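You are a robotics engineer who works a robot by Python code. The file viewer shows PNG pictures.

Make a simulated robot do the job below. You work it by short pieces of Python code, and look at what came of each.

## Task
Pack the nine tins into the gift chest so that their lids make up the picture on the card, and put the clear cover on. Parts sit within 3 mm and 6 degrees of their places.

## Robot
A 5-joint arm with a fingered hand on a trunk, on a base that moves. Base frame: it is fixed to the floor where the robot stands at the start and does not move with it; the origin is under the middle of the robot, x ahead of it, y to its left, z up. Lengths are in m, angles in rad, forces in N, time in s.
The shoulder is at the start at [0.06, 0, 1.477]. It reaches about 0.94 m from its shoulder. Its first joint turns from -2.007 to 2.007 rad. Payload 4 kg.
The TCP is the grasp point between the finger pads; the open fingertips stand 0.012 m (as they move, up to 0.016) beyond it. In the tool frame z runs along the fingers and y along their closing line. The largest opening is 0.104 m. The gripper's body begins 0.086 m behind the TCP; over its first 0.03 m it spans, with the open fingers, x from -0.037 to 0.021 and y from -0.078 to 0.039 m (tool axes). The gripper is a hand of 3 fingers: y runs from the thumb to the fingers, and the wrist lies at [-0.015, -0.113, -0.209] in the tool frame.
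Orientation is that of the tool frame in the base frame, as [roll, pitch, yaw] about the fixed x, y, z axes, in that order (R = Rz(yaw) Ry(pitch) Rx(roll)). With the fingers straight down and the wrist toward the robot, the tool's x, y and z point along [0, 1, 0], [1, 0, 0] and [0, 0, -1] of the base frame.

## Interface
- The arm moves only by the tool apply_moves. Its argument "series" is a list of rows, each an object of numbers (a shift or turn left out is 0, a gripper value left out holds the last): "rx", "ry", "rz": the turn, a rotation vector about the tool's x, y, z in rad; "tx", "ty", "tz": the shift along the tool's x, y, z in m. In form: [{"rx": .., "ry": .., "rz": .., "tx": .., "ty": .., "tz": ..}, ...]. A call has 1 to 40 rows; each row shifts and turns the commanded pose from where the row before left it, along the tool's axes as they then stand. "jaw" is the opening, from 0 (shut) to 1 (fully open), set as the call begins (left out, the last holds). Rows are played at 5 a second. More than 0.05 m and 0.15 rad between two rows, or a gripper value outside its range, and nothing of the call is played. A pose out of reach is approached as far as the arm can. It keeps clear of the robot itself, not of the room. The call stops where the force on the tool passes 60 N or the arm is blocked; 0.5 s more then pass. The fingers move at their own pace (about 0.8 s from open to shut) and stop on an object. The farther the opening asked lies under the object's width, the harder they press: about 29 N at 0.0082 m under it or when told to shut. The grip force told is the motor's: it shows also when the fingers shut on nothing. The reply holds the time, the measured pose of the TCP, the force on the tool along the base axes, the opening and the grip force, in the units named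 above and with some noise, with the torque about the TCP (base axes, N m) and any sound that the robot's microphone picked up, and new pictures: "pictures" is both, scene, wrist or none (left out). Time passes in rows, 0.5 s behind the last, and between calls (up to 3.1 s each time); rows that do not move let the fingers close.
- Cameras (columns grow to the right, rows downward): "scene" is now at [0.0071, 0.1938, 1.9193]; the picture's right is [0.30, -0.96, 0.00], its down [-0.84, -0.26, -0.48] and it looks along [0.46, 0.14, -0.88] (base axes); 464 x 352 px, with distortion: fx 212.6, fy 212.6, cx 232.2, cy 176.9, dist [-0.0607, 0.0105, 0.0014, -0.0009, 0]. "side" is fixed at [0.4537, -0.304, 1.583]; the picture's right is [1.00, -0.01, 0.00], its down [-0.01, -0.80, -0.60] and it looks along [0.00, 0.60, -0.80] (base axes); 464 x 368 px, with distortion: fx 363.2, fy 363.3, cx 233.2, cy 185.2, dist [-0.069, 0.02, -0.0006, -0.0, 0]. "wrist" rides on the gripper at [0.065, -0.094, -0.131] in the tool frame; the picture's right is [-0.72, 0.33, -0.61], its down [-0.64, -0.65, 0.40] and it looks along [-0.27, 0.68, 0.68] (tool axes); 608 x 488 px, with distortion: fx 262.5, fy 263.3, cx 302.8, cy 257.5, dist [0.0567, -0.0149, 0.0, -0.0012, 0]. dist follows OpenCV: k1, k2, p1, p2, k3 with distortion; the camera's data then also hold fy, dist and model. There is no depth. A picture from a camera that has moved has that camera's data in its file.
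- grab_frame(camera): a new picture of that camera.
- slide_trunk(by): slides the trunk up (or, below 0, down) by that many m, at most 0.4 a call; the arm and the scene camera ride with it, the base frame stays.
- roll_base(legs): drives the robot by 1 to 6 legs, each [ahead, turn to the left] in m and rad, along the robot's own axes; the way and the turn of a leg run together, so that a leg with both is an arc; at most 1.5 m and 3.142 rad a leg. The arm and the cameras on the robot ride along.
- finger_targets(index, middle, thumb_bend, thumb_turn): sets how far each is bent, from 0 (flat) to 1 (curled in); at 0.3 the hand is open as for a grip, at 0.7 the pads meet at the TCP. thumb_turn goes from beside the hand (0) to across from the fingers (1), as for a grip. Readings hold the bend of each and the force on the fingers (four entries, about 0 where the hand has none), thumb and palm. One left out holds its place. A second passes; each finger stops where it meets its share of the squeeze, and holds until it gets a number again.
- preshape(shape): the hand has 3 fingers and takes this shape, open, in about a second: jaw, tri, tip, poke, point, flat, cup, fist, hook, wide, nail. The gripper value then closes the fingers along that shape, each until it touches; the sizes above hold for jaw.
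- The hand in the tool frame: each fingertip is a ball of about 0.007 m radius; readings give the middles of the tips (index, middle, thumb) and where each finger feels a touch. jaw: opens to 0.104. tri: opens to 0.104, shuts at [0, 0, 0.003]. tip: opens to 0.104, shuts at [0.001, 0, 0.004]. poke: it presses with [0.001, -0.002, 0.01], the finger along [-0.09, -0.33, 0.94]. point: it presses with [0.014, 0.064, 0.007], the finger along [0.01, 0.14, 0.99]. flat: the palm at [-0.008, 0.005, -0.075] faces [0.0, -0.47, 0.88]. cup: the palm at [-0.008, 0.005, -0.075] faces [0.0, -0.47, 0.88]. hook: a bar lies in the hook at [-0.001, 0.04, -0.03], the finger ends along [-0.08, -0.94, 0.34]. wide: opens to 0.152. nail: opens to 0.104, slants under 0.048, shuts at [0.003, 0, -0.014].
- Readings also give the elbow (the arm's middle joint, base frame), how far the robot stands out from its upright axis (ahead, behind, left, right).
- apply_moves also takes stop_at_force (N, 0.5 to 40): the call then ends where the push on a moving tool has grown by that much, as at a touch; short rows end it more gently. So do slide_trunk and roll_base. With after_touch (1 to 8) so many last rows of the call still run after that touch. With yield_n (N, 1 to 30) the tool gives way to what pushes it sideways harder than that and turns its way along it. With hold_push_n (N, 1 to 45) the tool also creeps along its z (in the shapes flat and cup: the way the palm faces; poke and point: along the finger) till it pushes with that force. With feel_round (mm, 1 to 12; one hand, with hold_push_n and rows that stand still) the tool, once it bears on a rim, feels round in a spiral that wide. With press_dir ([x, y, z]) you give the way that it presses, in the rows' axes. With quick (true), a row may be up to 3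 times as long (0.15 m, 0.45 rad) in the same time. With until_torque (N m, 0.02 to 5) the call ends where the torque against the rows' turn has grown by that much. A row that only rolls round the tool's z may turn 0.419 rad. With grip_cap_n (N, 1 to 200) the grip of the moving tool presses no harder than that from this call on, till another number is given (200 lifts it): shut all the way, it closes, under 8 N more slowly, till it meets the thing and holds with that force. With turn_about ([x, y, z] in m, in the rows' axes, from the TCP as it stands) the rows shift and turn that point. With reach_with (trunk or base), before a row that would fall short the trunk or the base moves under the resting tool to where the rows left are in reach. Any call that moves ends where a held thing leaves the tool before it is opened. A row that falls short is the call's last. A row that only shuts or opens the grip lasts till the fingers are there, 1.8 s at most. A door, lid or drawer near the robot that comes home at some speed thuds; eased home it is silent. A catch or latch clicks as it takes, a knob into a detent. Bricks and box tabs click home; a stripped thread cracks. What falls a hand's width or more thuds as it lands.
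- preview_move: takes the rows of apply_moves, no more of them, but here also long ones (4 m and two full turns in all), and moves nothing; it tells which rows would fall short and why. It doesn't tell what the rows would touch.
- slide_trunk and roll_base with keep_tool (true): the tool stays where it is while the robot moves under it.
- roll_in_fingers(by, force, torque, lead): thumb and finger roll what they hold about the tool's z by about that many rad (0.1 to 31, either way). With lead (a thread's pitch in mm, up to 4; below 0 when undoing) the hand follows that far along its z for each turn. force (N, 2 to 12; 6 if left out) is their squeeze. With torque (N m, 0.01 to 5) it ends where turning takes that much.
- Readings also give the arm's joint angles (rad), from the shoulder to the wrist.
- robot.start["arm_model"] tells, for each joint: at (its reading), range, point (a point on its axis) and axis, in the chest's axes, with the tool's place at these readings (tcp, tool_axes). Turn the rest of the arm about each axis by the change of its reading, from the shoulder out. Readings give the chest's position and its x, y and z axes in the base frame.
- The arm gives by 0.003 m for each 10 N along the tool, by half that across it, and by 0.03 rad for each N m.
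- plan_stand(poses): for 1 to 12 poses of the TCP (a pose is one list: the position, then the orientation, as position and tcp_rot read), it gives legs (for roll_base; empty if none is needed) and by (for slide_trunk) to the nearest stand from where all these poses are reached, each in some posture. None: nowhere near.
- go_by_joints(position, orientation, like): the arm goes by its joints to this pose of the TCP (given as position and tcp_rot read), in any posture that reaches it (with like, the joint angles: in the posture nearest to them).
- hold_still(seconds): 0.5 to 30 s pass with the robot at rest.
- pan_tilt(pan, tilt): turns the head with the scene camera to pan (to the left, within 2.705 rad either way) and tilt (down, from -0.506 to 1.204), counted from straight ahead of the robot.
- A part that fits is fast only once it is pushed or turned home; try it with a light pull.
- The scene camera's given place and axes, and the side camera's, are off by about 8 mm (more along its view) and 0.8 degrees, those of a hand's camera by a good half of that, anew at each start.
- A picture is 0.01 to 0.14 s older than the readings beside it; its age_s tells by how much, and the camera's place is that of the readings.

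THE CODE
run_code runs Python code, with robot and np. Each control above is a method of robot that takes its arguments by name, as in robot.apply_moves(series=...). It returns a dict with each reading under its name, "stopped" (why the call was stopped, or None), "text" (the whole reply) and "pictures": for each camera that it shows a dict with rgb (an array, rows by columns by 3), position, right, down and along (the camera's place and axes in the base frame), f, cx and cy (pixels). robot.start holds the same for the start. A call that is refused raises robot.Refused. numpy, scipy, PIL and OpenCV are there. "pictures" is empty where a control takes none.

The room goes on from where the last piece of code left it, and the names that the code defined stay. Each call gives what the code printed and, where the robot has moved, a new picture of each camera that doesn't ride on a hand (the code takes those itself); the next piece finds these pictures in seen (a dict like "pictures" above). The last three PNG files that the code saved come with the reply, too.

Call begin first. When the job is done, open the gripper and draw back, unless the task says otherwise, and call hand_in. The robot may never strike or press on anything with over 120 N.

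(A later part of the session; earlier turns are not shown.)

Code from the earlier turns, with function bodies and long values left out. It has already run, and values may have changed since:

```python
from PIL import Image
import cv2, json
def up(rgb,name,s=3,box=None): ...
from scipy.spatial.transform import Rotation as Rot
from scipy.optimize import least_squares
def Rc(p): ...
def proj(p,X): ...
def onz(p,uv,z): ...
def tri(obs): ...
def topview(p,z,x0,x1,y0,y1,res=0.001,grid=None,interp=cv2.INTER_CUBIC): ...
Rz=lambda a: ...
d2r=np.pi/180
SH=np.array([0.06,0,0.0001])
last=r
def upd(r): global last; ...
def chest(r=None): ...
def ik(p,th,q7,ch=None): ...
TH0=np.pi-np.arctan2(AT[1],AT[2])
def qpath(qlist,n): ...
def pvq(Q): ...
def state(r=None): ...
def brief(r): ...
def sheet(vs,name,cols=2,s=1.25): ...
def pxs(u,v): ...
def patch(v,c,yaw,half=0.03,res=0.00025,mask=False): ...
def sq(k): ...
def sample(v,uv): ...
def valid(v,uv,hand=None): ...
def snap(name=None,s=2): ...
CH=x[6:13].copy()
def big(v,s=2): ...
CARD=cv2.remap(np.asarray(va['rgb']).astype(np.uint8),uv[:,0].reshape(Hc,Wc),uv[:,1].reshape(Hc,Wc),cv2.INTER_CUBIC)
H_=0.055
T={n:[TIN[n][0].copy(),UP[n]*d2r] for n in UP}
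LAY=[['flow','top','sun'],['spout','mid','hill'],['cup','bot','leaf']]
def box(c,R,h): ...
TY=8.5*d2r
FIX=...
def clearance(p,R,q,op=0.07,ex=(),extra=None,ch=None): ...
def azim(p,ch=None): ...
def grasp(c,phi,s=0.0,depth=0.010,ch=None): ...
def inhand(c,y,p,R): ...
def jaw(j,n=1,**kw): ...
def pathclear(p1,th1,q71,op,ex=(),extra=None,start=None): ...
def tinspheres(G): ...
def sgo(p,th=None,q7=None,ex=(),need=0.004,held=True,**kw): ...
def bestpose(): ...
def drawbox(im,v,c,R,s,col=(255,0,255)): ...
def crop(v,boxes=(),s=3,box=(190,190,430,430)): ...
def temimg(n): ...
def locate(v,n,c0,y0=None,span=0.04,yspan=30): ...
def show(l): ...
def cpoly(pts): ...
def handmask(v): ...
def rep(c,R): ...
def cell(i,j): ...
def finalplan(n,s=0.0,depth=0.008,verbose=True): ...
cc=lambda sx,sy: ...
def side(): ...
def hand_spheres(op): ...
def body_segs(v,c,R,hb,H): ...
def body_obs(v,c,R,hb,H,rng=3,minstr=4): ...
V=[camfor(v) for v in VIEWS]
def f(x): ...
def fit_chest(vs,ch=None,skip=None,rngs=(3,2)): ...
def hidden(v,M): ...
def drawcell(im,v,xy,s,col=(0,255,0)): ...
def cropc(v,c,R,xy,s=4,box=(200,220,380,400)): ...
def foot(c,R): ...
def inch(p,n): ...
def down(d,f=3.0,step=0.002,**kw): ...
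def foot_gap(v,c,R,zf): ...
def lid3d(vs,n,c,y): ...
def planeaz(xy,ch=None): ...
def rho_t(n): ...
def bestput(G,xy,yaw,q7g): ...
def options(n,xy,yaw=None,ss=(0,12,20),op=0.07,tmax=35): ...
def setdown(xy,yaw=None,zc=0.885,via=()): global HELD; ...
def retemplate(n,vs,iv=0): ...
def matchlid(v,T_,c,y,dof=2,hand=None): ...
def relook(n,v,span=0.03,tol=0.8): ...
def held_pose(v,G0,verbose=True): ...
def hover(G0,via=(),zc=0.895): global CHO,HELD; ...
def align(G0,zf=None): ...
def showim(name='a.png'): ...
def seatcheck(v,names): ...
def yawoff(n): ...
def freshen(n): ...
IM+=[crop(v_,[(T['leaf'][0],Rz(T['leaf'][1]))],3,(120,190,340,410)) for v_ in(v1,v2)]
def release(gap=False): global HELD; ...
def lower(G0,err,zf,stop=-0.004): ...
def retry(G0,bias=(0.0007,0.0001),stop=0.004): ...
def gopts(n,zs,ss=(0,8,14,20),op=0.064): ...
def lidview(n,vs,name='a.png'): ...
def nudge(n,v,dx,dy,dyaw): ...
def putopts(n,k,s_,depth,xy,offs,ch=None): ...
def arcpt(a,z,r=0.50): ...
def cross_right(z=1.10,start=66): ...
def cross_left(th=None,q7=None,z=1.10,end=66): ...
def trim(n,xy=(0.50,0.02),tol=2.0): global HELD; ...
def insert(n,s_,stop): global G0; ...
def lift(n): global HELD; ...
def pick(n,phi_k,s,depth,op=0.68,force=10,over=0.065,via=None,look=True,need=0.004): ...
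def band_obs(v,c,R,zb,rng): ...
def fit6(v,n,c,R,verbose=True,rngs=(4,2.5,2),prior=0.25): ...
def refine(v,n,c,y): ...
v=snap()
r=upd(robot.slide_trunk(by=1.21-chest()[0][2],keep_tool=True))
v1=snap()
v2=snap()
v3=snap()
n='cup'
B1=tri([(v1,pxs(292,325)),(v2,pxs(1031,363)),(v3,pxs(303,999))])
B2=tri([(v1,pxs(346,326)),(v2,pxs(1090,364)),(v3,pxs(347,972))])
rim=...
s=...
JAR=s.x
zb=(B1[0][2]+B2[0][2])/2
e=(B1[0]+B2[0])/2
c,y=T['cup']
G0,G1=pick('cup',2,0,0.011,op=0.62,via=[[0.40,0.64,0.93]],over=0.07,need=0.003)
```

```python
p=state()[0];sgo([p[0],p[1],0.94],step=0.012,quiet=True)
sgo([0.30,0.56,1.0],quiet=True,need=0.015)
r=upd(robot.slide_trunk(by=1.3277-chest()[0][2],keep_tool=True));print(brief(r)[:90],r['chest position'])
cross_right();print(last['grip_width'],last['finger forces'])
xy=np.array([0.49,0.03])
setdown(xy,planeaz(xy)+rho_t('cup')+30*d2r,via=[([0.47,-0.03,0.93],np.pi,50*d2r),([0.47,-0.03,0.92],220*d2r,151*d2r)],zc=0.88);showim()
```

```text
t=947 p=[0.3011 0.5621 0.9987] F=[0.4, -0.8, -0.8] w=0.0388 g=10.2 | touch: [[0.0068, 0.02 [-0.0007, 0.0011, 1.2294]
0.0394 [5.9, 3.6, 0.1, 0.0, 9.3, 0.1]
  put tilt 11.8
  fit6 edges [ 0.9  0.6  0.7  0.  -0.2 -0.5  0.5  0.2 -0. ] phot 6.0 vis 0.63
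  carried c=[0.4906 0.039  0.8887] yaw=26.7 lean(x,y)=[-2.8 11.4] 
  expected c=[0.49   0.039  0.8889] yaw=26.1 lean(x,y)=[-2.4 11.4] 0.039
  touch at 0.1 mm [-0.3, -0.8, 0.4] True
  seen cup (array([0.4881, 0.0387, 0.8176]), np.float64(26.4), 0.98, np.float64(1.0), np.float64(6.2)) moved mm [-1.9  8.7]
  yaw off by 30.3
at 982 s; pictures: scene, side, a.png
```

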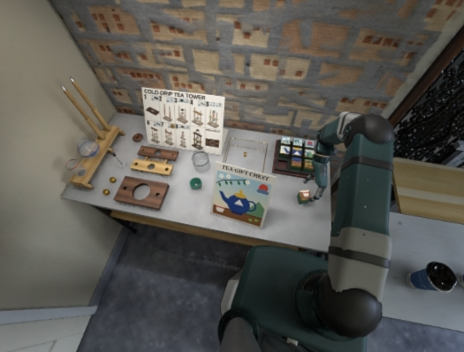

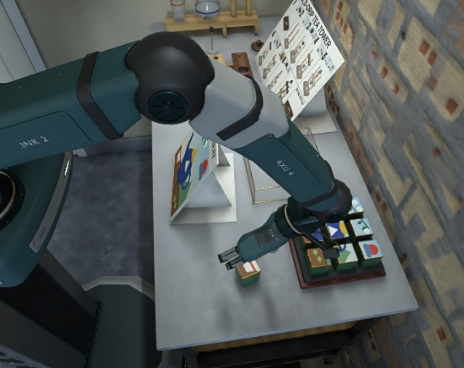

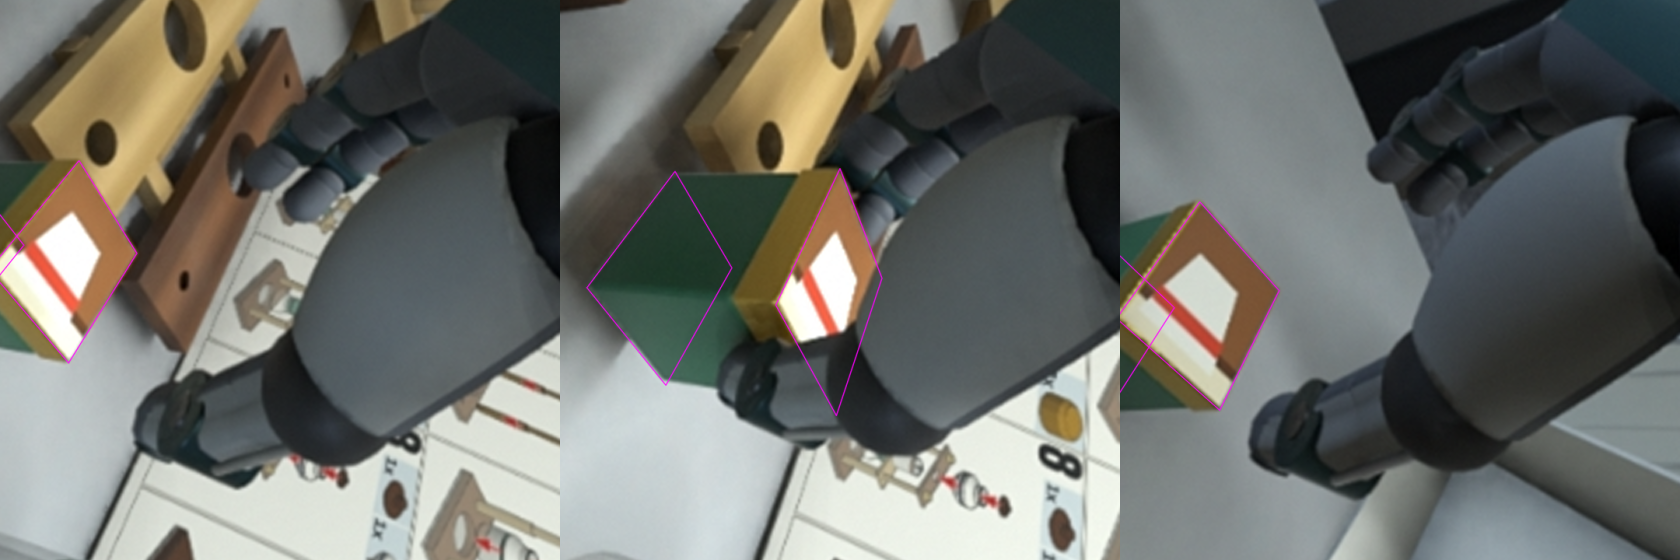

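```python
print(last['chest position'])
sgo([0.48,0.0,0.91],quiet=True)
r=upd(robot.slide_trunk(by=float(1.3277-chest()[0][2])));print(brief(r),r['chest position'])
sgo([0.48,-0.01,0.94],TH0+0.25,-0.3,quiet=True)
trim('cup',(0.50,0.02));showim('b.png')
finalplan('cup',-5*d2r,0.006)
d=insert('cup',-5,0.005);v=snap();IM.append(crop(v));showim();print(last['mean force'],last['position'])
```

```text
[-0.0006, 0.0009, 1.2294]
t=985 p=[ 0.4811 -0.0011  1.0097] F=[-0.5, 0.4, 1.4] w=0.0710 g=0.2 [0.0006, 0.0, 1.3279]
  seen cup (array([0.489 , 0.0379, 0.8176]), np.float64(26.4), 0.97, np.float64(1.0), np.float64(6.2)) moved mm [ 0.9 -0.7]
  closed 0.0421 [6.2, 3.3, 0.0, 0.1, 9.3, 0.0] [0.2, 0.2, 0.4]
  on table (array([0.4881, 0.0373, 0.8176]), np.float64(27.2), np.float64(0.5487882653061225), np.float64(8.100212420260787)) shift [-0.9 -0.7]
  fit6 edges [ 0.5  0.2  0.1 -0.  -0.5  0.1  0.  -0.2 -0.5 -1. ] phot 7.5 vis 0.55
  lifted c=[0.4881 0.0383 0.8381] yaw=26.0 lean(x,y)=[ 3.9 -0.1] w 0.0418
  put tilt 13.0
  fit6 edges [ 0.5  0.5  0.1 -0.1 -0.4  0.9 -0.1 -0.5 -0.8] phot 6.8 vis 0.55
  carried c=[0.5001 0.0062 0.8504] yaw=-7.5 lean(x,y)=[  0.9 -12. ] 
  expected c=[0.5001 0.006  0.85  ] yaw=-8.4 lean(x,y)=[  0.2 -12.9] 0.0404
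  touch at -2.1 mm [-0.2, -0.2, 0.4] True
  seen cup (array([0.4983, 0.0142, 0.8176]), np.float64(-6.4), 0.97, np.float64(1.0), np.float64(6.5)) moved mm [-1.7 -5.8]
  yaw off by 0.7
cup grip t 4.9 True (0.0352, 'table', 12) | seat tilt 0.4 yawerr 0.3 True [-0.2641  1.3684  0.      1.5263  0.     -0.4906  0.1379] (-0.0038, 'spout', 7)
  seen cup (array([0.4995, 0.0144, 0.8176]), np.float64(-6.4), 0.96, np.float64(0.94), np.float64(7.1)) moved mm [1.2 0.2]
  closed 0.0407 [5.6, 3.6, 0.0, 0.0, 9.0, 0.0] [0.5, -0.6, -0.6]
  on table (array([0.4996, 0.0135, 0.8176]), np.float64(-6.6), np.float64(0.7633928571428571), np.float64(6.36843707074452)) shift [ 0.1 -0.9]
  fit6 edges [-0.2  0.3  0.2 -0.1 -0.3  0.1 -0.1] phot 6.4 vis 0.76
  lifted c=[0.498  0.0141 0.8398] yaw=-6.3 lean(x,y)=[ 0.7 -0.5] w 0.0403
  plan tilt 0.2 yawerr 0.4
  fit6 edges [ 0.8 -0.2 -0.5  0.3 -0.  -0.5] phot 6.1 vis 0.76
  chest [ 0.4  0.1 -2.6] 1 0.0 | c=[0.6345 0.1746 0.9   ] yaw=8.1 lean(x,y)=[ 1. -1.] dz 2.4
  fit6 edges [ 0.5 -0.  -0.2 -0.5  0.3 -0.2 -0.5] phot 6.2 vis 0.76
   c=[0.6302 0.1717 0.8583] yaw=10.0 lean(x,y)=[ 0.8 -0.3] foot [-2.5 -1.6 25.4] edges [-3.2 -0.9 25.4] 5 chest [0. 0. 0.] 0 err [-2.7 -1.7]
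  fit6 edges [ 0.5 -0.  -0.2 -0.3  0.2 -0.2 -0.5] phot 6.2 vis 0.76
   c=[0.6328 0.1733 0.854 ] yaw=10.1 lean(x,y)=[ 0.7 -0.4] foot [ 0.3 -0.4 21. ] edges [-0.5  0.2 21. ] 5 chest [0. 0. 0.] 0 err [-0.1 -0.1]
  fit6 edges [ 0.5 -0.  -0.2 -0.3  0.2 -0.1 -0.5] phot 6.1 vis 0.76
   c=[0.6335 0.173  0.851 ] yaw=10.1 lean(x,y)=[ 0.7 -0.4] foot [ 1.  -0.8 18. ] edges [ 0.3 -0.2 18. ] 5 chest [0. 0. 0.] 0 err [ 0.7 -0.4]
  fit6 edges [ 0.5  0.  -0.2 -0.5  0.3 -0.2 -0.5] phot 6.1 vis 0.76
   c=[0.633  0.1739 0.8502] yaw=10.1 lean(x,y)=[ 0.8 -0.4] foot [ 0.6  0.2 17.2] edges [-0.1  0.8 17.2] 5 chest [0. 0. 0.] 0 err [0.2 0.5]
  foot over seat 7.0 mm [-0.3, 0.0, 0.6] [5.2, 5.2, 0.0, 0.0, 9.4, 0.0] 0.0407 True
[-1.05, 0.24, 0.55] [0.6316, 0.1748, 0.8339]
at 1039 s; pictures: scene, side, b.png, a.png
```

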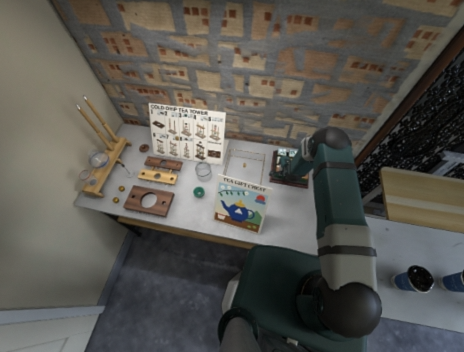

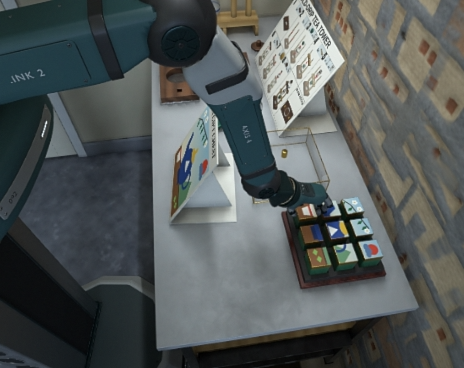

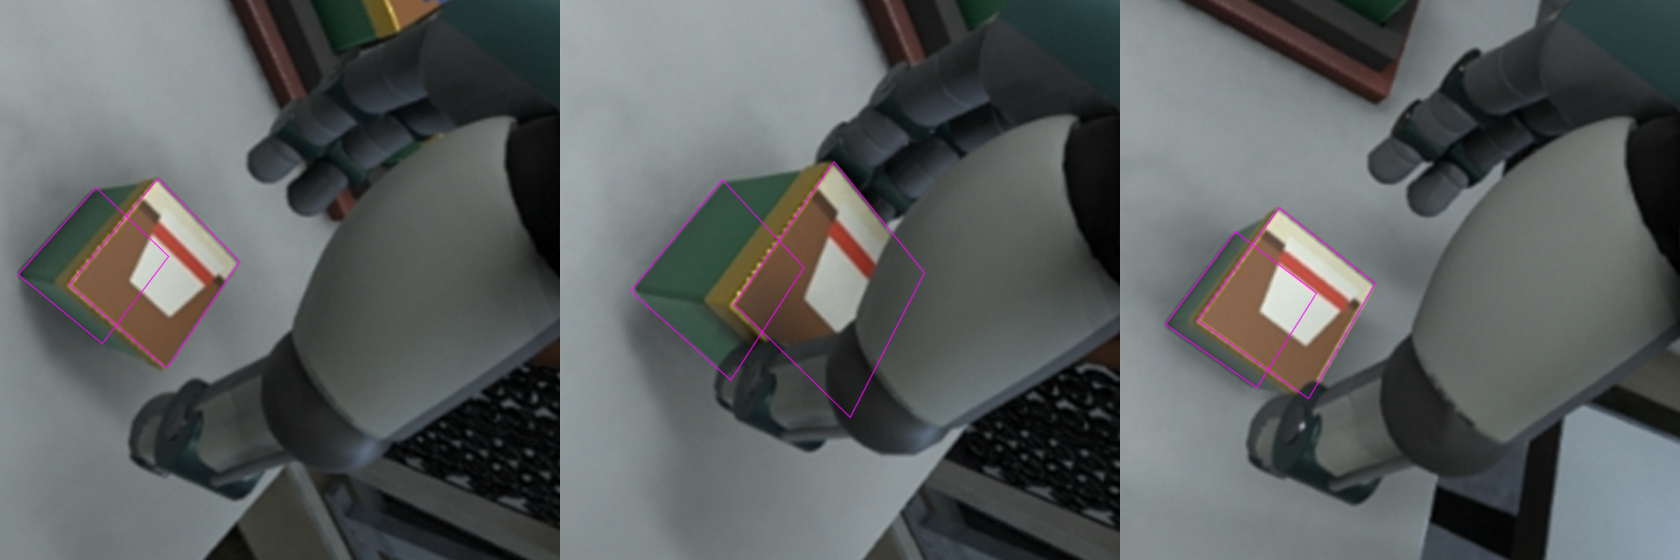

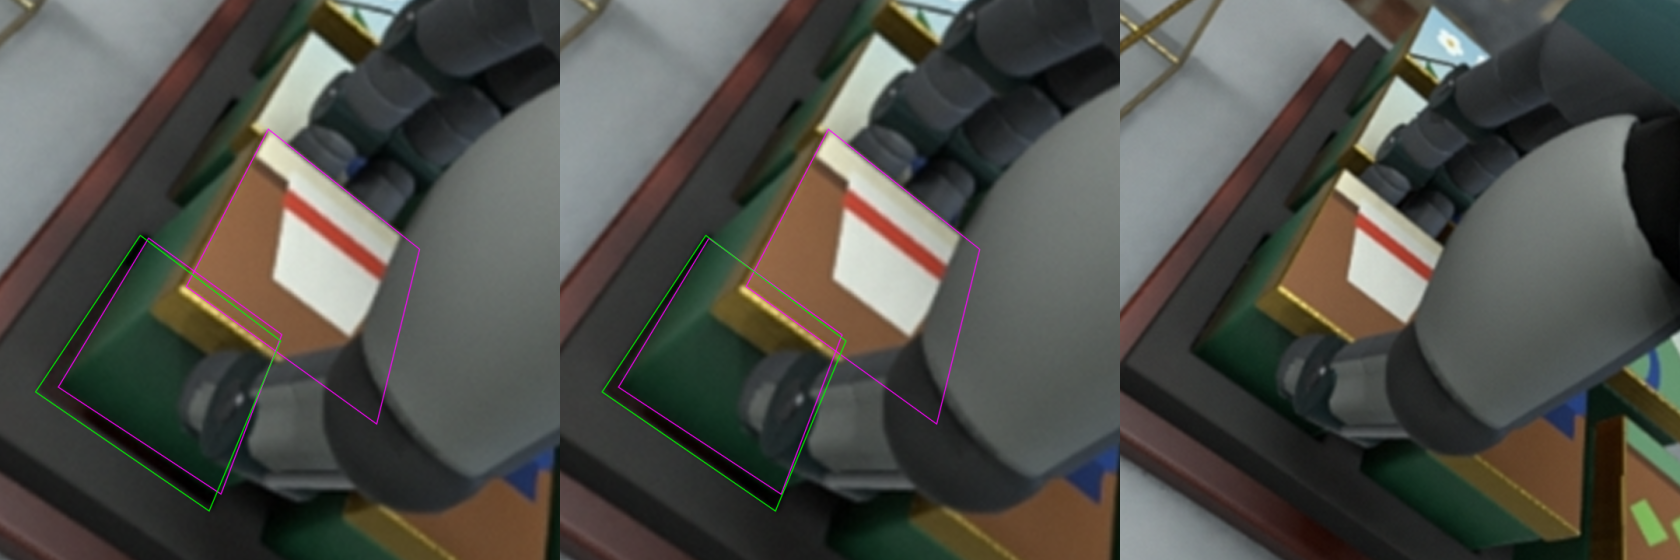

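```python
release(True)
VS=[]
for p_,th_,q7_ in[([0.66,0.05,0.94],TH0+0.4,0),([0.72,0.03,0.95],TH0+0.6,0),([0.60,0.03,0.93],TH0+0.1,0),([0.68,0.09,0.95],TH0+0.5,0.8),([0.68,0.02,0.96],TH0+0.45,-0.4)]:
    sgo(p_,th_,q7_,quiet=True,need=0.015);VS.append(snap())
def survey(VS):
    for row in LAY:
        for k in row:
            obs=[];ys=[]
            for v in VS:
                cc_=(T[k][0]-v['position'])@Rc(v)
                if np.hypot(*cc_[:2])>1.3*cc_[2]: continue
                l=refine(v,k,*T[k])
                if l and l[2]>0.95 and l[3]<12: obs.append((v,proj(v,l[0])[0]));ys.append(l[1])
            X,e=tri(obs);print(k,len(obs),inch(X-[0,0,H_],k),'yaw %.1f'%((np.mean(ys)-CH[3])/d2r),np.round(e,1))
survey(VS)
Image.fromarray(np.hstack([patch(VS[0],[CH[0],CH[1],0.833],CH[3],0.11,0.0003),cv2.resize(CARD[115:755,17:662],(733,733))])).save('a.png')
sheet(VS[1:5],'b.png')
```

```text
t=1040 p=[0.6318 0.1749 0.8339] F=[-0.4, -0.2, 0.5] w=0.0502 g=0.3 | touch: [-, [-0.0107, 0.035, 0.0034], -] [0.0, 0.8, 0.0, 0.0, 0.0, 0.1]
  seated spout [ 3.4 -0.3  0. ] yaw 0.0 vis 0.50 3.8
  seated leaf [ 1.  -0.5  0. ] yaw -1.3 vis 1.00 2.4
  seated flow [2.4 1.1 0. ] yaw 2.8 vis 0.54 13.9
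  seated cup [ 1.3 -0.2  0. ] yaw 0.6 vis 0.93 6.9
Traceback (most recent call last):
  File "code83", line 5, in <module>
    sgo(p_,th_,q7_,quiet=True,need=0.015);VS.append(snap())
    ~~~^^^^^^^^^^^^^^^^^^^^^^^^^^^^^^^^^^
  File "code26", line 19, in sgo
    if c[0]<need: raise RuntimeError('clearance %s'%(c,))
                  ^^^^^^^^^^^^^^^^^^^^^^^^^^^^^^^^^^^^^^^
RuntimeError: clearance (-9, 'ik', np.float64(1.0), array([-0.0226,  1.6644,  0.    ,  0.2148,  0.    ,  1.2165,  0.    ]))
at 1046 s; pictures: scene, side
```

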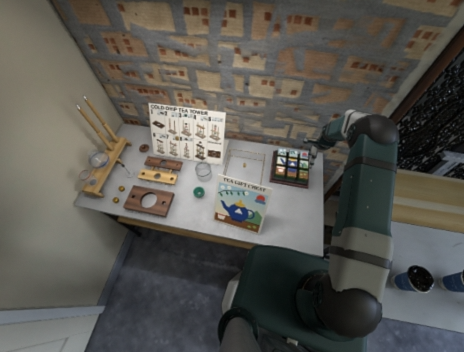

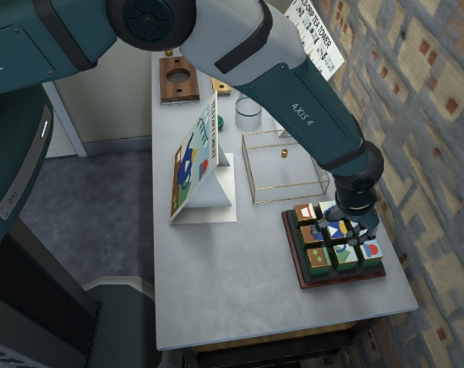

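```python
for p_,th_,q7_ in[([0.70,0.03,0.95],TH0+0.55,0),([0.60,0.03,0.93],TH0+0.1,0),([0.68,0.09,0.95],TH0+0.5,0.8),([0.68,0.0,0.96],TH0+0.45,-0.4)]:
    sgo(p_,th_,q7_,quiet=True,need=0.015);VS.append(snap())
def survey(VS):
    for row in LAY:
        for k in row:
            obs=[];ys=[]
            for v in VS:
                cc_=(T[k][0]-v['position'])@Rc(v)
                if np.hypot(*cc_[:2])>1.3*cc_[2]: continue
                l=refine(v,k,*T[k])
                if l and l[2]>0.95 and l[3]<12: obs.append((v,proj(v,l[0])[0]));ys.append(l[1])
            X,e=tri(obs);print(k,len(obs),inch(X-[0,0,H_],k),'yaw %.1f'%((np.mean(ys)-CH[3])/d2r),np.round(e,1))
survey(VS)
Image.fromarray(np.hstack([patch(VS[0],[CH[0],CH[1],0.833],CH[3],0.11,0.0003),cv2.resize(CARD[115:755,17:662],(733,733))])).save('a.png')
sheet(VS[1:5],'b.png')
```

```text
flow 5 [-0.4  0.8  0.3] yaw 1.8 [0.2 0.5 0.3 0.3 0.1]
top 5 [ 0.3 -0.8  0.5] yaw -0.1 [0.1 0.5 0.2 0.3 0.1]
sun 5 [0.4 0.  0.6] yaw 0.1 [0.1 0.5 0.1 0.4 0.1]
spout 5 [ 1.2 -0.2  0.1] yaw 0.0 [0.3 0.6 0.5 0.4 0.1]
mid 5 [0.4 0.1 0.4] yaw 1.0 [0.2 0.6 0.3 0.4 0.1]
hill 4 [ 0.2 -0.5  1.1] yaw 0.6 [0.3 0.3 0.1 0.3]
cup 5 [-0.6 -0.3  0.2] yaw 0.6 [0.4 0.9 0.5 0.5 0.3]
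bot 5 [-1.3 -0.6  0.3] yaw 0.2 [0.3 0.8 0.3 0.5 0.3]
leaf 4 [-1.1  0.3  1.3] yaw -1.4 [0.3 0.3 0.1 0.4]
at 1057 s; pictures: scene, side, a.png, b.png
```

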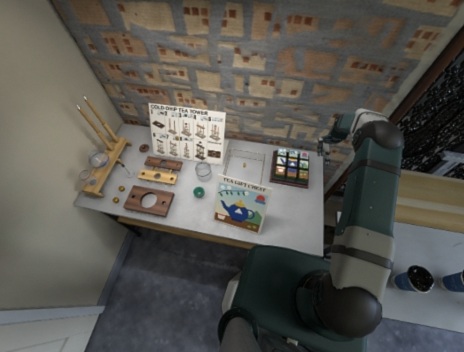

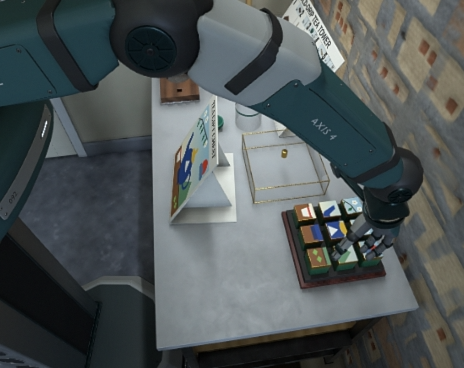

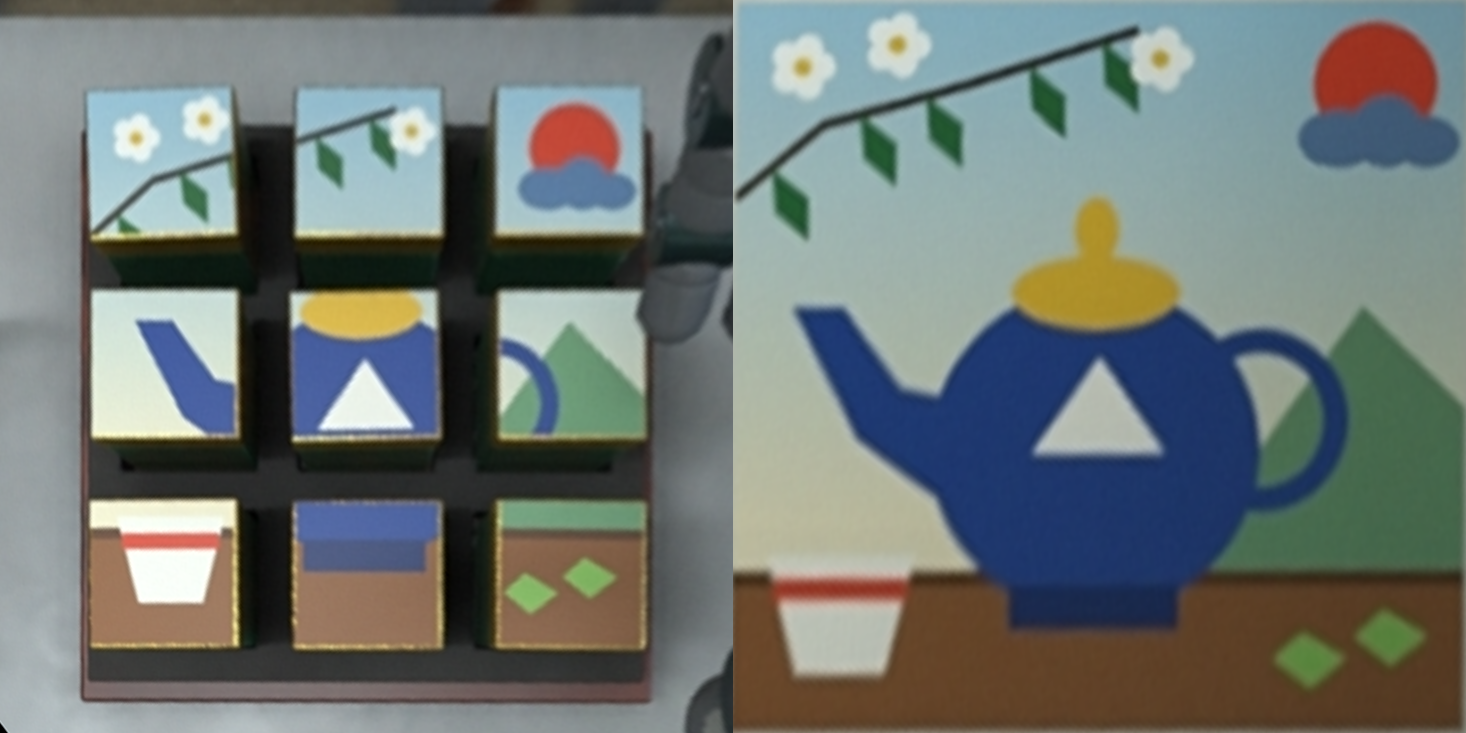

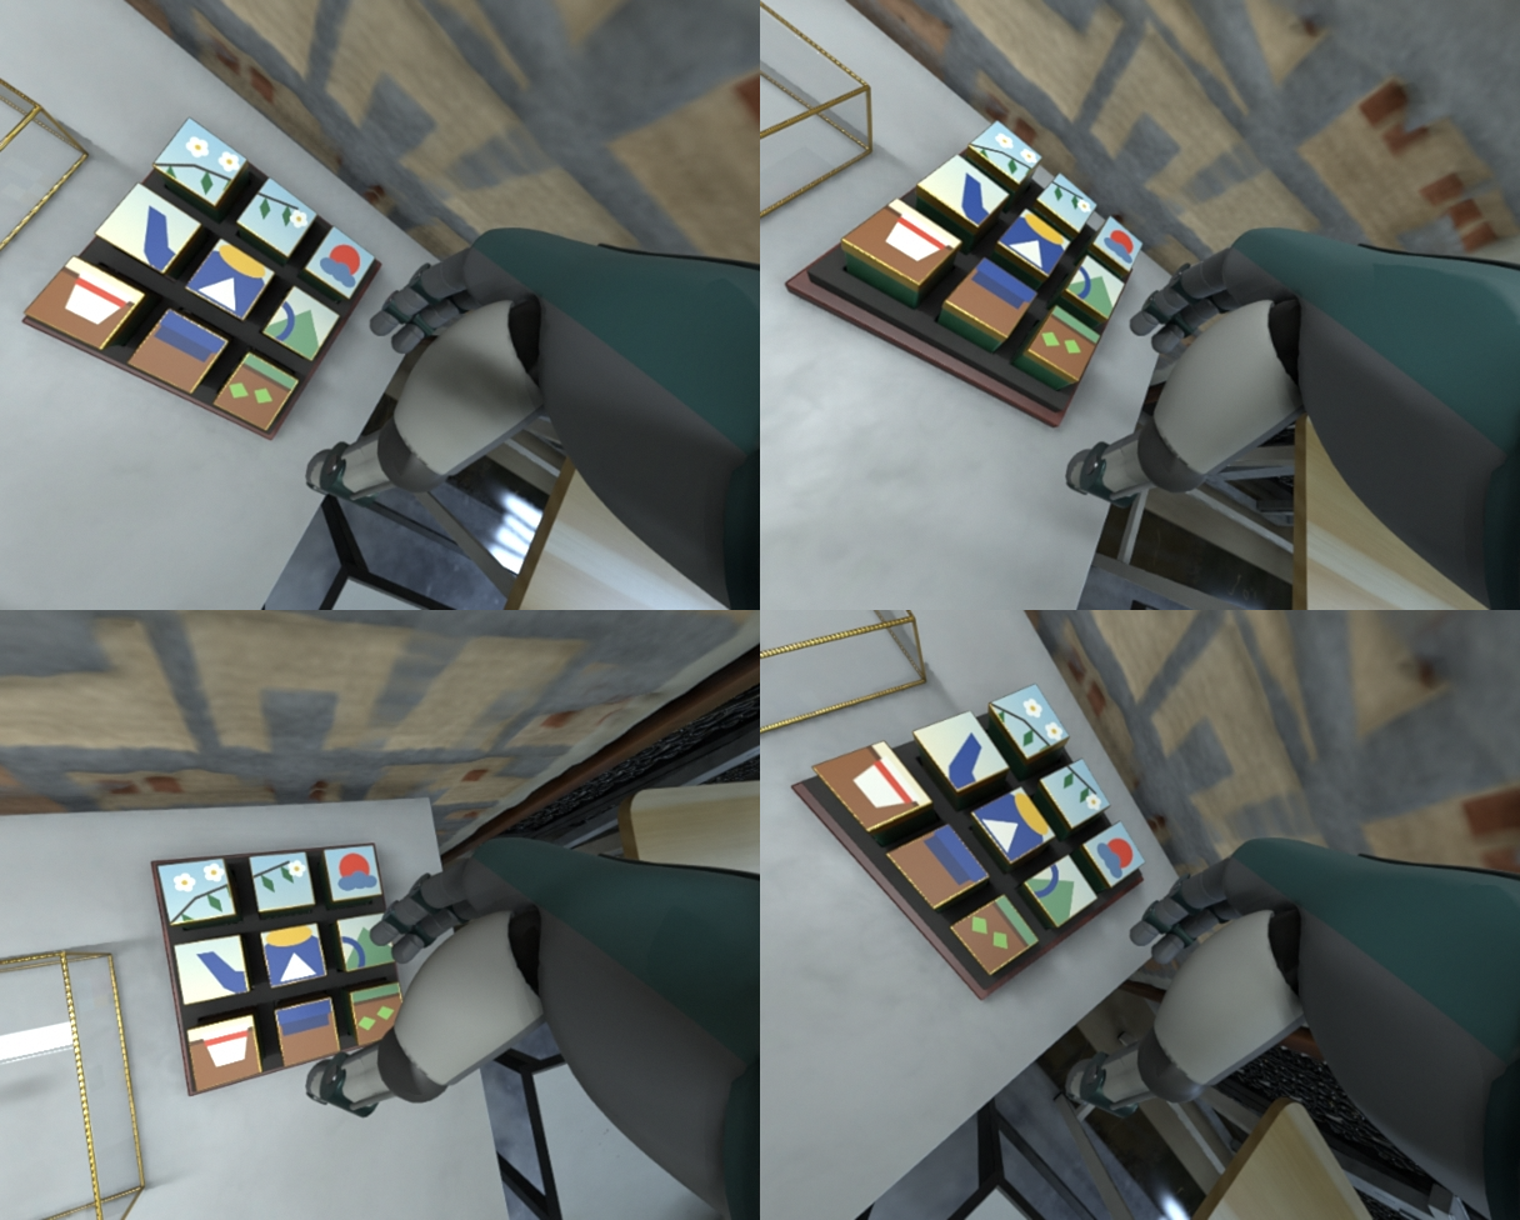

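```python
CV=[]
for p_,th_,q7_ in[([0.66,0.20,0.98],TH0+0.4,0),([0.65,0.29,1.0],TH0+0.5,0),([0.60,0.33,0.95],TH0+0.25,0),([0.60,0.355,0.89],TH0+0.05,0),([0.63,0.32,0.97],TH0+0.45,0.7)]:
    sgo(p_,th_,q7_,quiet=True,need=0.012);CV.append(snap())
def ridge(v,A,B,rng,hand):
    n=14;P=A+(B-A)*np.linspace(0,1,n)[:,None];c=(P-v['position'])@Rc(v)
    if (c[:,2]<0.03).any() or (np.hypot(c[:,0],c[:,1])>1.6*c[:,2]).any(): return None
    uv=proj(v,P)
    if not valid(v,uv,hand).all(): return None
    t=uv[-1]-uv[0]
    if np.linalg.norm(t)<6: return None
    t/=np.linalg.norm(t);nn=np.array([-t[1],t[0]]);o=np.arange(-rng-4,rng+4.01,0.25)
    pr=sample(v,(uv[None]+o[:,None,None]*nn).reshape(-1,2)).reshape(len(o),n,3).mean(1)
    g=(pr[:,0]+pr[:,1])/2-pr[:,2];g=g/(pr.mean(1)+40)*150
    k=16+int(np.argmax(g[16:-16]));base=max(g[max(0,k-20):k].min(),g[k:k+21].min())
    if g[k]-base<12: return None
    lo=k;hi=k;thr=base+0.45*(g[k]-base)
    while lo>0 and g[lo-1]>thr: lo-=1
    while hi<len(g)-1 and g[hi+1]>thr: hi+=1
    wt=g[lo:hi+1]-thr;d=(wt*o[lo:hi+1]).sum()/wt.sum()
    wid=(hi-lo+1)*0.25
    if wid>9: return None
    return proj(v,(A+B)/2)[0]+d*nn,nn,wid*c[:,2].mean()/v['f']
CSEG=[]
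for k in range(4):
    Rk=Rz(k*np.pi/2)
    for z in(0,1):
        for u in np.arange(-0.9,0.85,0.3): CSEG.append((Rk@[1,u,z],Rk@[1,u+0.3,z]))
    CSEG.append((Rk@[1,1,0.2],Rk@[1,1,0.8]))
def cover_obs(v,c,R,h,H,rng):
    out=[];sc=np.array([h,h,H]);hm=handmask(v)
    segs=[(c+R@(A*sc),c+R@(B*sc)) for A,B in CSEG]
    cam=[((a_+b_)/2-v['position'])@Rc(v) for a_,b_ in segs]
    dense=np.vstack([a_+(b_-a_)*np.linspace(0,1,12)[:,None] for a_,b_ in segs]);zt=np.repeat([A[2]+B[2] for A,B in CSEG],12)
    front=((dense-v['position'])@Rc(v))[:,2]>0.02;duv=proj(v,dense)
    for (A,B),(a_,b_) in zip(CSEG,segs):
        o=ridge(v,a_,b_,rng,hm)
        if not o: continue
        oth=front&(zt!=A[2]+B[2])
        if np.linalg.norm(duv[oth]-o[0],axis=1).min()<7: continue
        out.append(((A+B)/2,)+o)
    return out
x=np.array([0.595,0.360,0.764,8.4*d2r,0.0992,0.060])
CVA=CV+[V[0],V[1],V[4],V[10]]
for rng in(6,3,2):
    ob=[cover_obs(v,x[:3],Rz(x[3]),x[4],x[5],rng) for v in CVA]
    f=lambda x:np.concatenate([((proj(v,(np.array([e[0] for e in o])*[x[4],x[4],x[5]])@Rz(x[3]).T+x[:3])-np.array([e[1] for e in o]))*np.array([e[2] for e in o])).sum(1) for v,o in zip(CVA,ob) if o])
    s=least_squares(f,x,loss='cauchy',f_scale=0.5,x_scale=0.001);x=s.x
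    print(x,x[3]/d2r,[len(o) for o in ob],np.median(abs(s.fun)),np.median([e[3] for o in ob for e in o]))
COV=x.copy()
def drawcover(im,v,c,R,s,col=(255,0,255)):
    for A,B in CSEG:
        P=np.array([A,B])*[COV[4],COV[4],COV[5]]@R.T+c
        cc_=(P-v['position'])@Rc(v)
        if (np.hypot(cc_[:,0],cc_[:,1])<1.7*cc_[:,2]).all(): cv2.polylines(im,[(((proj(v,P)+.5)*s-.5)*16).astype(np.int32)],False,col,1,cv2.LINE_AA,4)
ims=[]
for v in CV[1:5]:
    im=big(v,2);drawcover(im,v,COV[:3],Rz(COV[3]),2);ims.append(im[:,:900])
up(np.vstack([np.hstack(ims[:2]),np.hstack(ims[2:])]),'a.png',0.85)
```

```text
[0.5959 0.3601 0.761  0.146  0.1001 0.0634] 8.362428226712357 [21, 49, 27, 22, 36, 16, 14, 20, 23] 0.16969068994064174 0.004334161766935576
[0.5959 0.3601 0.761  0.1458 0.1001 0.0634] 8.356532382085993 [21, 47, 33, 22, 36, 17, 14, 20, 23] 0.16829363089107116 0.004363699215631534
[0.5959 0.3601 0.761  0.1458 0.1001 0.0634] 8.356542896626683 [21, 47, 33, 22, 36, 17, 14, 20, 23] 0.1680169337760736 0.004352267929487457
at 1068 s; pictures: scene, side, a.png
```

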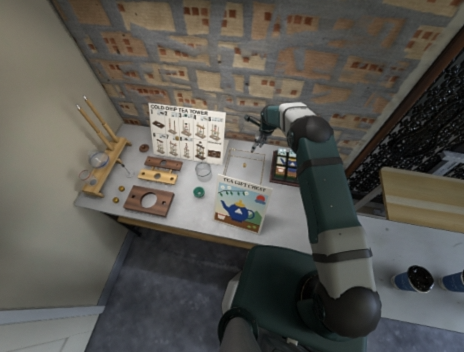

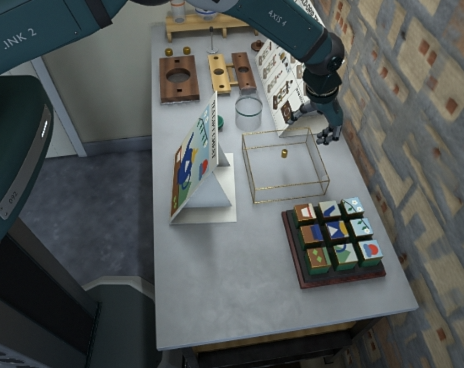

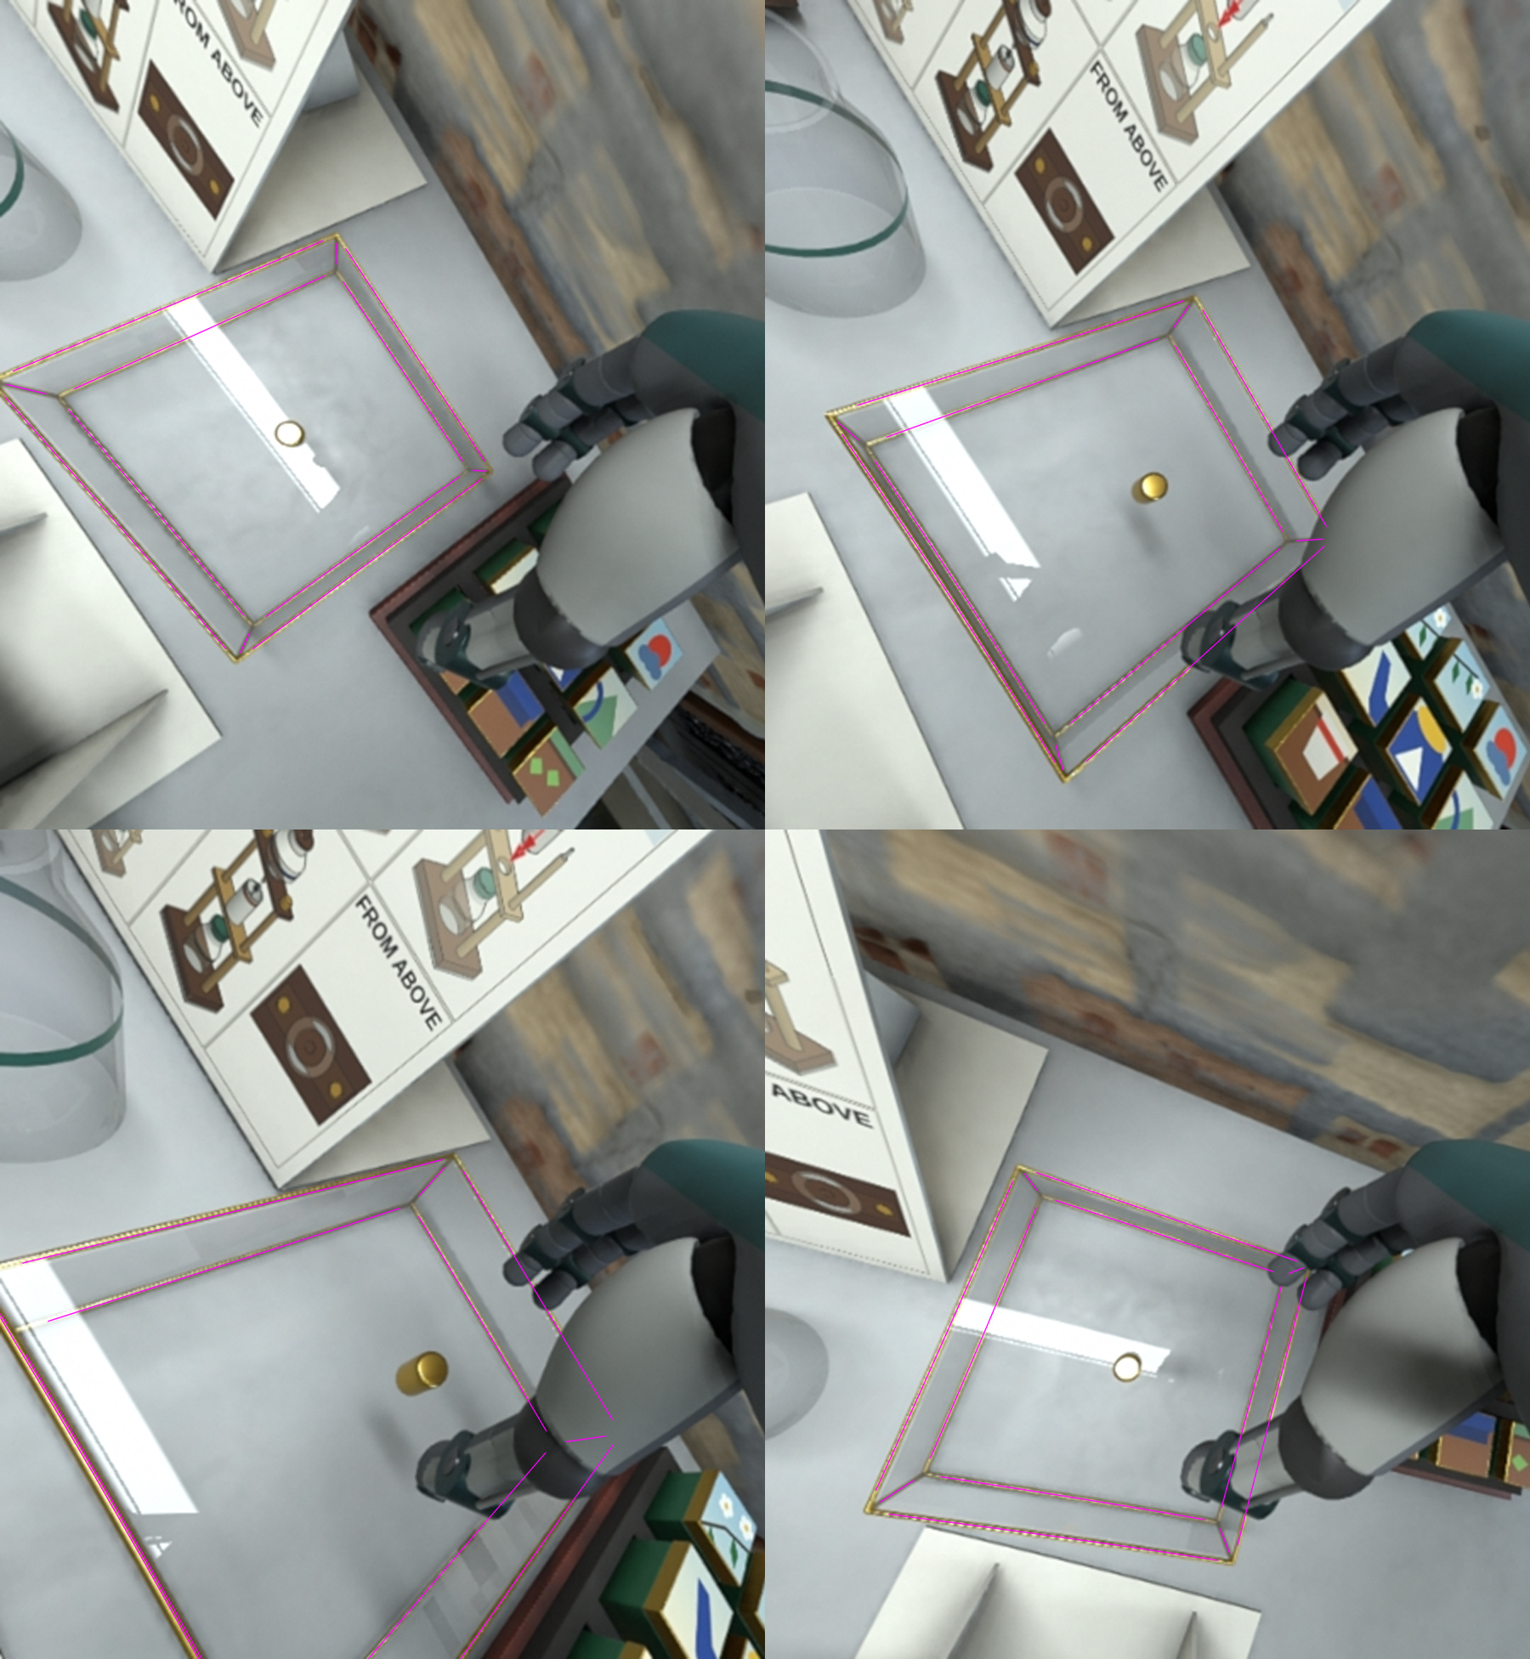

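```python
k17=lambda u,v:((u+.5)/1.7-.5,(v+.5)/1.7-.5)
KN,e=tri([(CV[1],k17(290,433)),(CV[2],k17(1154-765,486)),(CV[3],k17(431,1368-830)),(CV[4],k17(1127-765,1366-830))]);print(KN,e)
v=CV[3];im=big(v,8);
for z in(KN[2],0.826):
    P=np.array([[COV[0]+0.008*np.cos(t),COV[1]+0.008*np.sin(t),z] for t in np.linspace(0,6.28,30)]);cv2.polylines(im,[(((proj(v,P)+.5)*8-.5)*16).astype(np.int32)],True,(255,0,255),1,cv2.LINE_AA,4)
u=(proj(v,KN)[0]*8).astype(int);Image.fromarray(im[u[1]-250:u[1]+250,u[0]-300:u[0]+200]).save('a.png')
sgo([0.60,0.20,1.02],TH0,0,quiet=True,need=0.015);sgo([0.56,0.05,1.05],quiet=True,need=0.015)
qs=np.array(last['joint angles'])
W=[qs]+[ik([0.06+r_*np.cos(a_),r_*np.sin(a_),z],TH0,0)[0] for a_,r_,z in[(-1.54,0.50,1.05),(-1.54,0.64,0.84),(-1.54,0.66,0.94),(-1.54,0.73,0.94),(-1.54,0.73,0.85),(-1.75,0.6,0.95)]]
print(np.array(W));print(pvq(qpath(W,[16,5,3,3,3,5])))
print(last['text'])
```

```text
[0.5966 0.3605 0.8436] [0.6706204510887313, 0.5623676570450277, 1.1217320713554635, 0.4248994057634847]
[[-0.068   0.628   0.      2.161   0.     -0.298  -0.007 ]
 [ 1.5712  0.6315  0.      2.163   0.     -0.2987  0.    ]
 [ 1.5644  1.3865  0.      1.3118  0.     -0.2025  0.    ]
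 [ 1.5636  1.1593  0.      1.4211  0.     -0.0847  0.    ]
 [ 1.5614  1.3301  0.      1.023   0.      0.1427  0.    ]
 [ 1.5614  1.5949  0.      0.7577  0.      0.1432  0.    ]
 [ 1.776   1.034   0.      1.6975  0.     -0.2357  0.    ]]
('every row is in reach', None)
time_s: 1072.5
position: [0.5597, 0.0482, 1.0504]
tcp_rot: [3.135, 0.004, 1.644]
force: [-0.2, 0.2, 0.9]
torque: [0.02, 0.0, 0.02]
grip_width: 0.0701
gripper_force: 0.1
shape: jaw
bend: [0.43, 0.43, 0.43, 0.99]
finger forces: [0.0, 0.0, 0.0, 0.1, 0.1, 0.0]
fingertips: [[0.0063, 0.0422, 0.0038], [-0.0112, 0.0419, 0.0039], [-0.0001, -0.0442, 0.0031]]
joint angles: [-0.068, 0.628, 0.0, 2.161, 0.0, -0.298, -0.007]
elbow: [0.2892, 0.0158, 1.5819]
joints allow a turn about the tool's z of: [0.0, 0.0]
trunk travel left (down, up): [-0.841, 0.149]
robot x, y, heading: [-0.0039, 0.0026, -0.003]
stands out: [0.632, 0.286, 0.326, 0.326]
chest position: [0.0005, 0.0, 1.3279]
chest axes: [[1.0, 0.0, -0.0001], [0.0, 1.0, -0.0002], [0.0001, 0.0002, 1.0]]
head pan, tilt: [0.351, 1.049]
at 1073 s; pictures: scene, side, a.png
```

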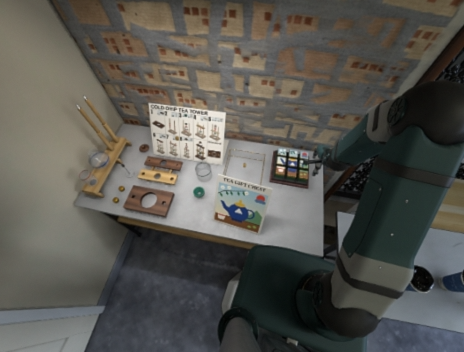

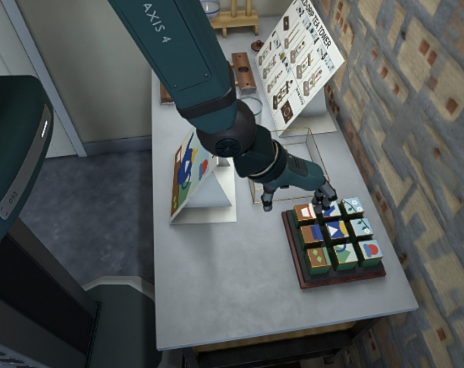

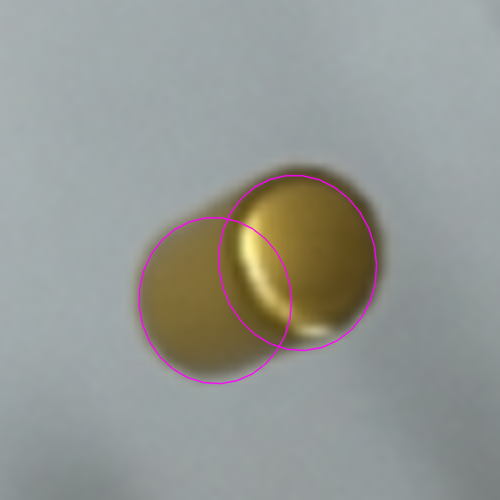

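```python
sgo(arcpt(0,1.12),quiet=True,need=0.02)
r=upd(robot.roll_base(legs=[[-0.015,0.0],[0.0,0.86]]));print(r['text'])
```

```text
time_s: 1076.9
position: [0.3541, 0.4209, 1.1214]
tcp_rot: [3.137, 0.007, 2.402]
force: [0.9, -0.6, -0.3]
torque: [0.0, 0.03, 0.03]
grip_width: 0.0701
gripper_force: 0.1
shape: jaw
bend: [0.43, 0.43, 0.43, 0.99]
finger forces: [0.0, 0.1, 0.0, 0.0, 0.0, 0.0]
fingertips: [[0.0063, 0.0422, 0.0038], [-0.0112, 0.0419, 0.0039], [-0.0001, -0.0442, 0.0031]]
joint angles: [0.028, 0.436, 0.0, 2.183, 0.0, -0.126, -0.01]
elbow: [0.1462, 0.1723, 1.6233]
trunk travel left (down, up): [-0.841, 0.149]
robot x, y, heading: [-0.0151, -0.0027, 0.849]
stands out: [0.632, 0.286, 0.326, 0.326]
chest position: [-0.0149, -0.0002, 1.3287]
chest axes: [[0.6597, 0.7516, 0.0], [-0.7516, 0.6597, -0.0001], [-0.0001, 0.0001, 1.0]]
head pan, tilt: [0.351, 1.049]
at 1077 s; pictures: scene, side
```

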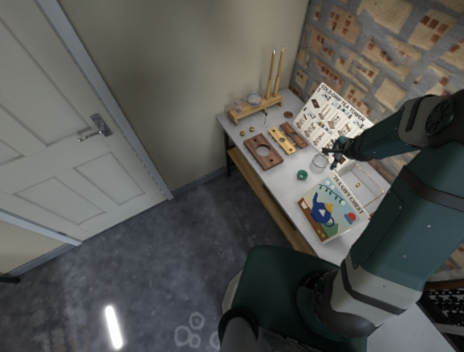

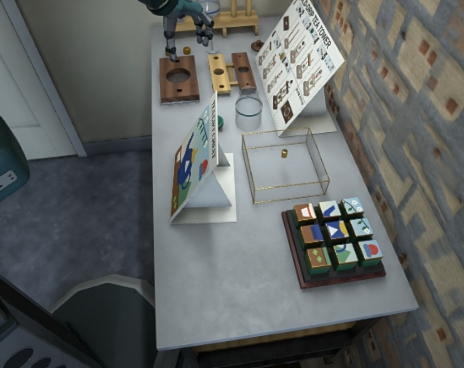

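```python
def shoulder(): cp,cR=chest();return cp+cR@SH
def heading(): cR=chest()[1];return np.arctan2(cR[1,0],cR[0,0])
def swing(az,z=1.12,r=0.5):
    a0=azim(state()[0]);sh=shoulder()
    for a_ in np.linspace(a0,az*d2r,int(abs(a0-az*d2r)/0.3)+2)[1:]: sgo([sh[0]+r*np.cos(a_),sh[1]+r*np.sin(a_),z],TH0,0,quiet=True,need=0.02)
swing(0)
r=upd(robot.roll_base(legs=[[0.0,float(TY+np.pi/2-heading())]]));print(brief(r),heading()/d2r,r['chest position'],r['robot x, y, heading'])
swing(5)
r=upd(robot.pan_tilt(pan=-0.5,tilt=1.15));up(r['pictures']['scene']['rgb'],'a.png',2.2);print(r['text'])
v=snap('b.png',1.5)
```

```text
t=1084 p=[0.3037 0.4382 1.122 ] F=[0.5, 0.4, 0.4] w=0.0701 g=0.1 97.86270778522302 [-0.0146, -0.0002, 1.3287] [-0.0151, -0.0028, 1.706]
time_s: 1091.7
position: [0.4752, 0.1012, 1.1197]
tcp_rot: [-3.141, 0.002, 1.629]
force: [-0.2, 0.3, 0.5]
torque: [0.0, 0.03, 0.02]
grip_width: 0.0701
gripper_force: 0.2
shape: jaw
bend: [0.43, 0.43, 0.43, 0.99]
finger forces: [0.1, 0.0, 0.0, 0.0, 0.0, 0.0]
fingertips: [[0.0063, 0.0422, 0.0038], [-0.0112, 0.0419, 0.0039], [-0.0001, -0.0442, 0.0031]]
joint angles: [1.651, 0.44, 0.0, 2.185, 0.0, -0.127, -0.005]
elbow: [0.1602, 0.0691, 1.6217]
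trunk travel left (down, up): [-0.841, 0.149]
robot x, y, heading: [-0.0151, -0.0028, 1.704]
stands out: [0.286, 0.286, 0.326, 0.57]
chest position: [-0.0147, -0.0003, 1.3287]
chest axes: [[-0.1356, 0.9908, 0.0], [-0.9908, -0.1356, 0.0001], [0.0001, 0.0, 1.0]]
head pan, tilt: [-0.499, 1.15]
at 1092 s; pictures: scene, side, a.png, b.png
```

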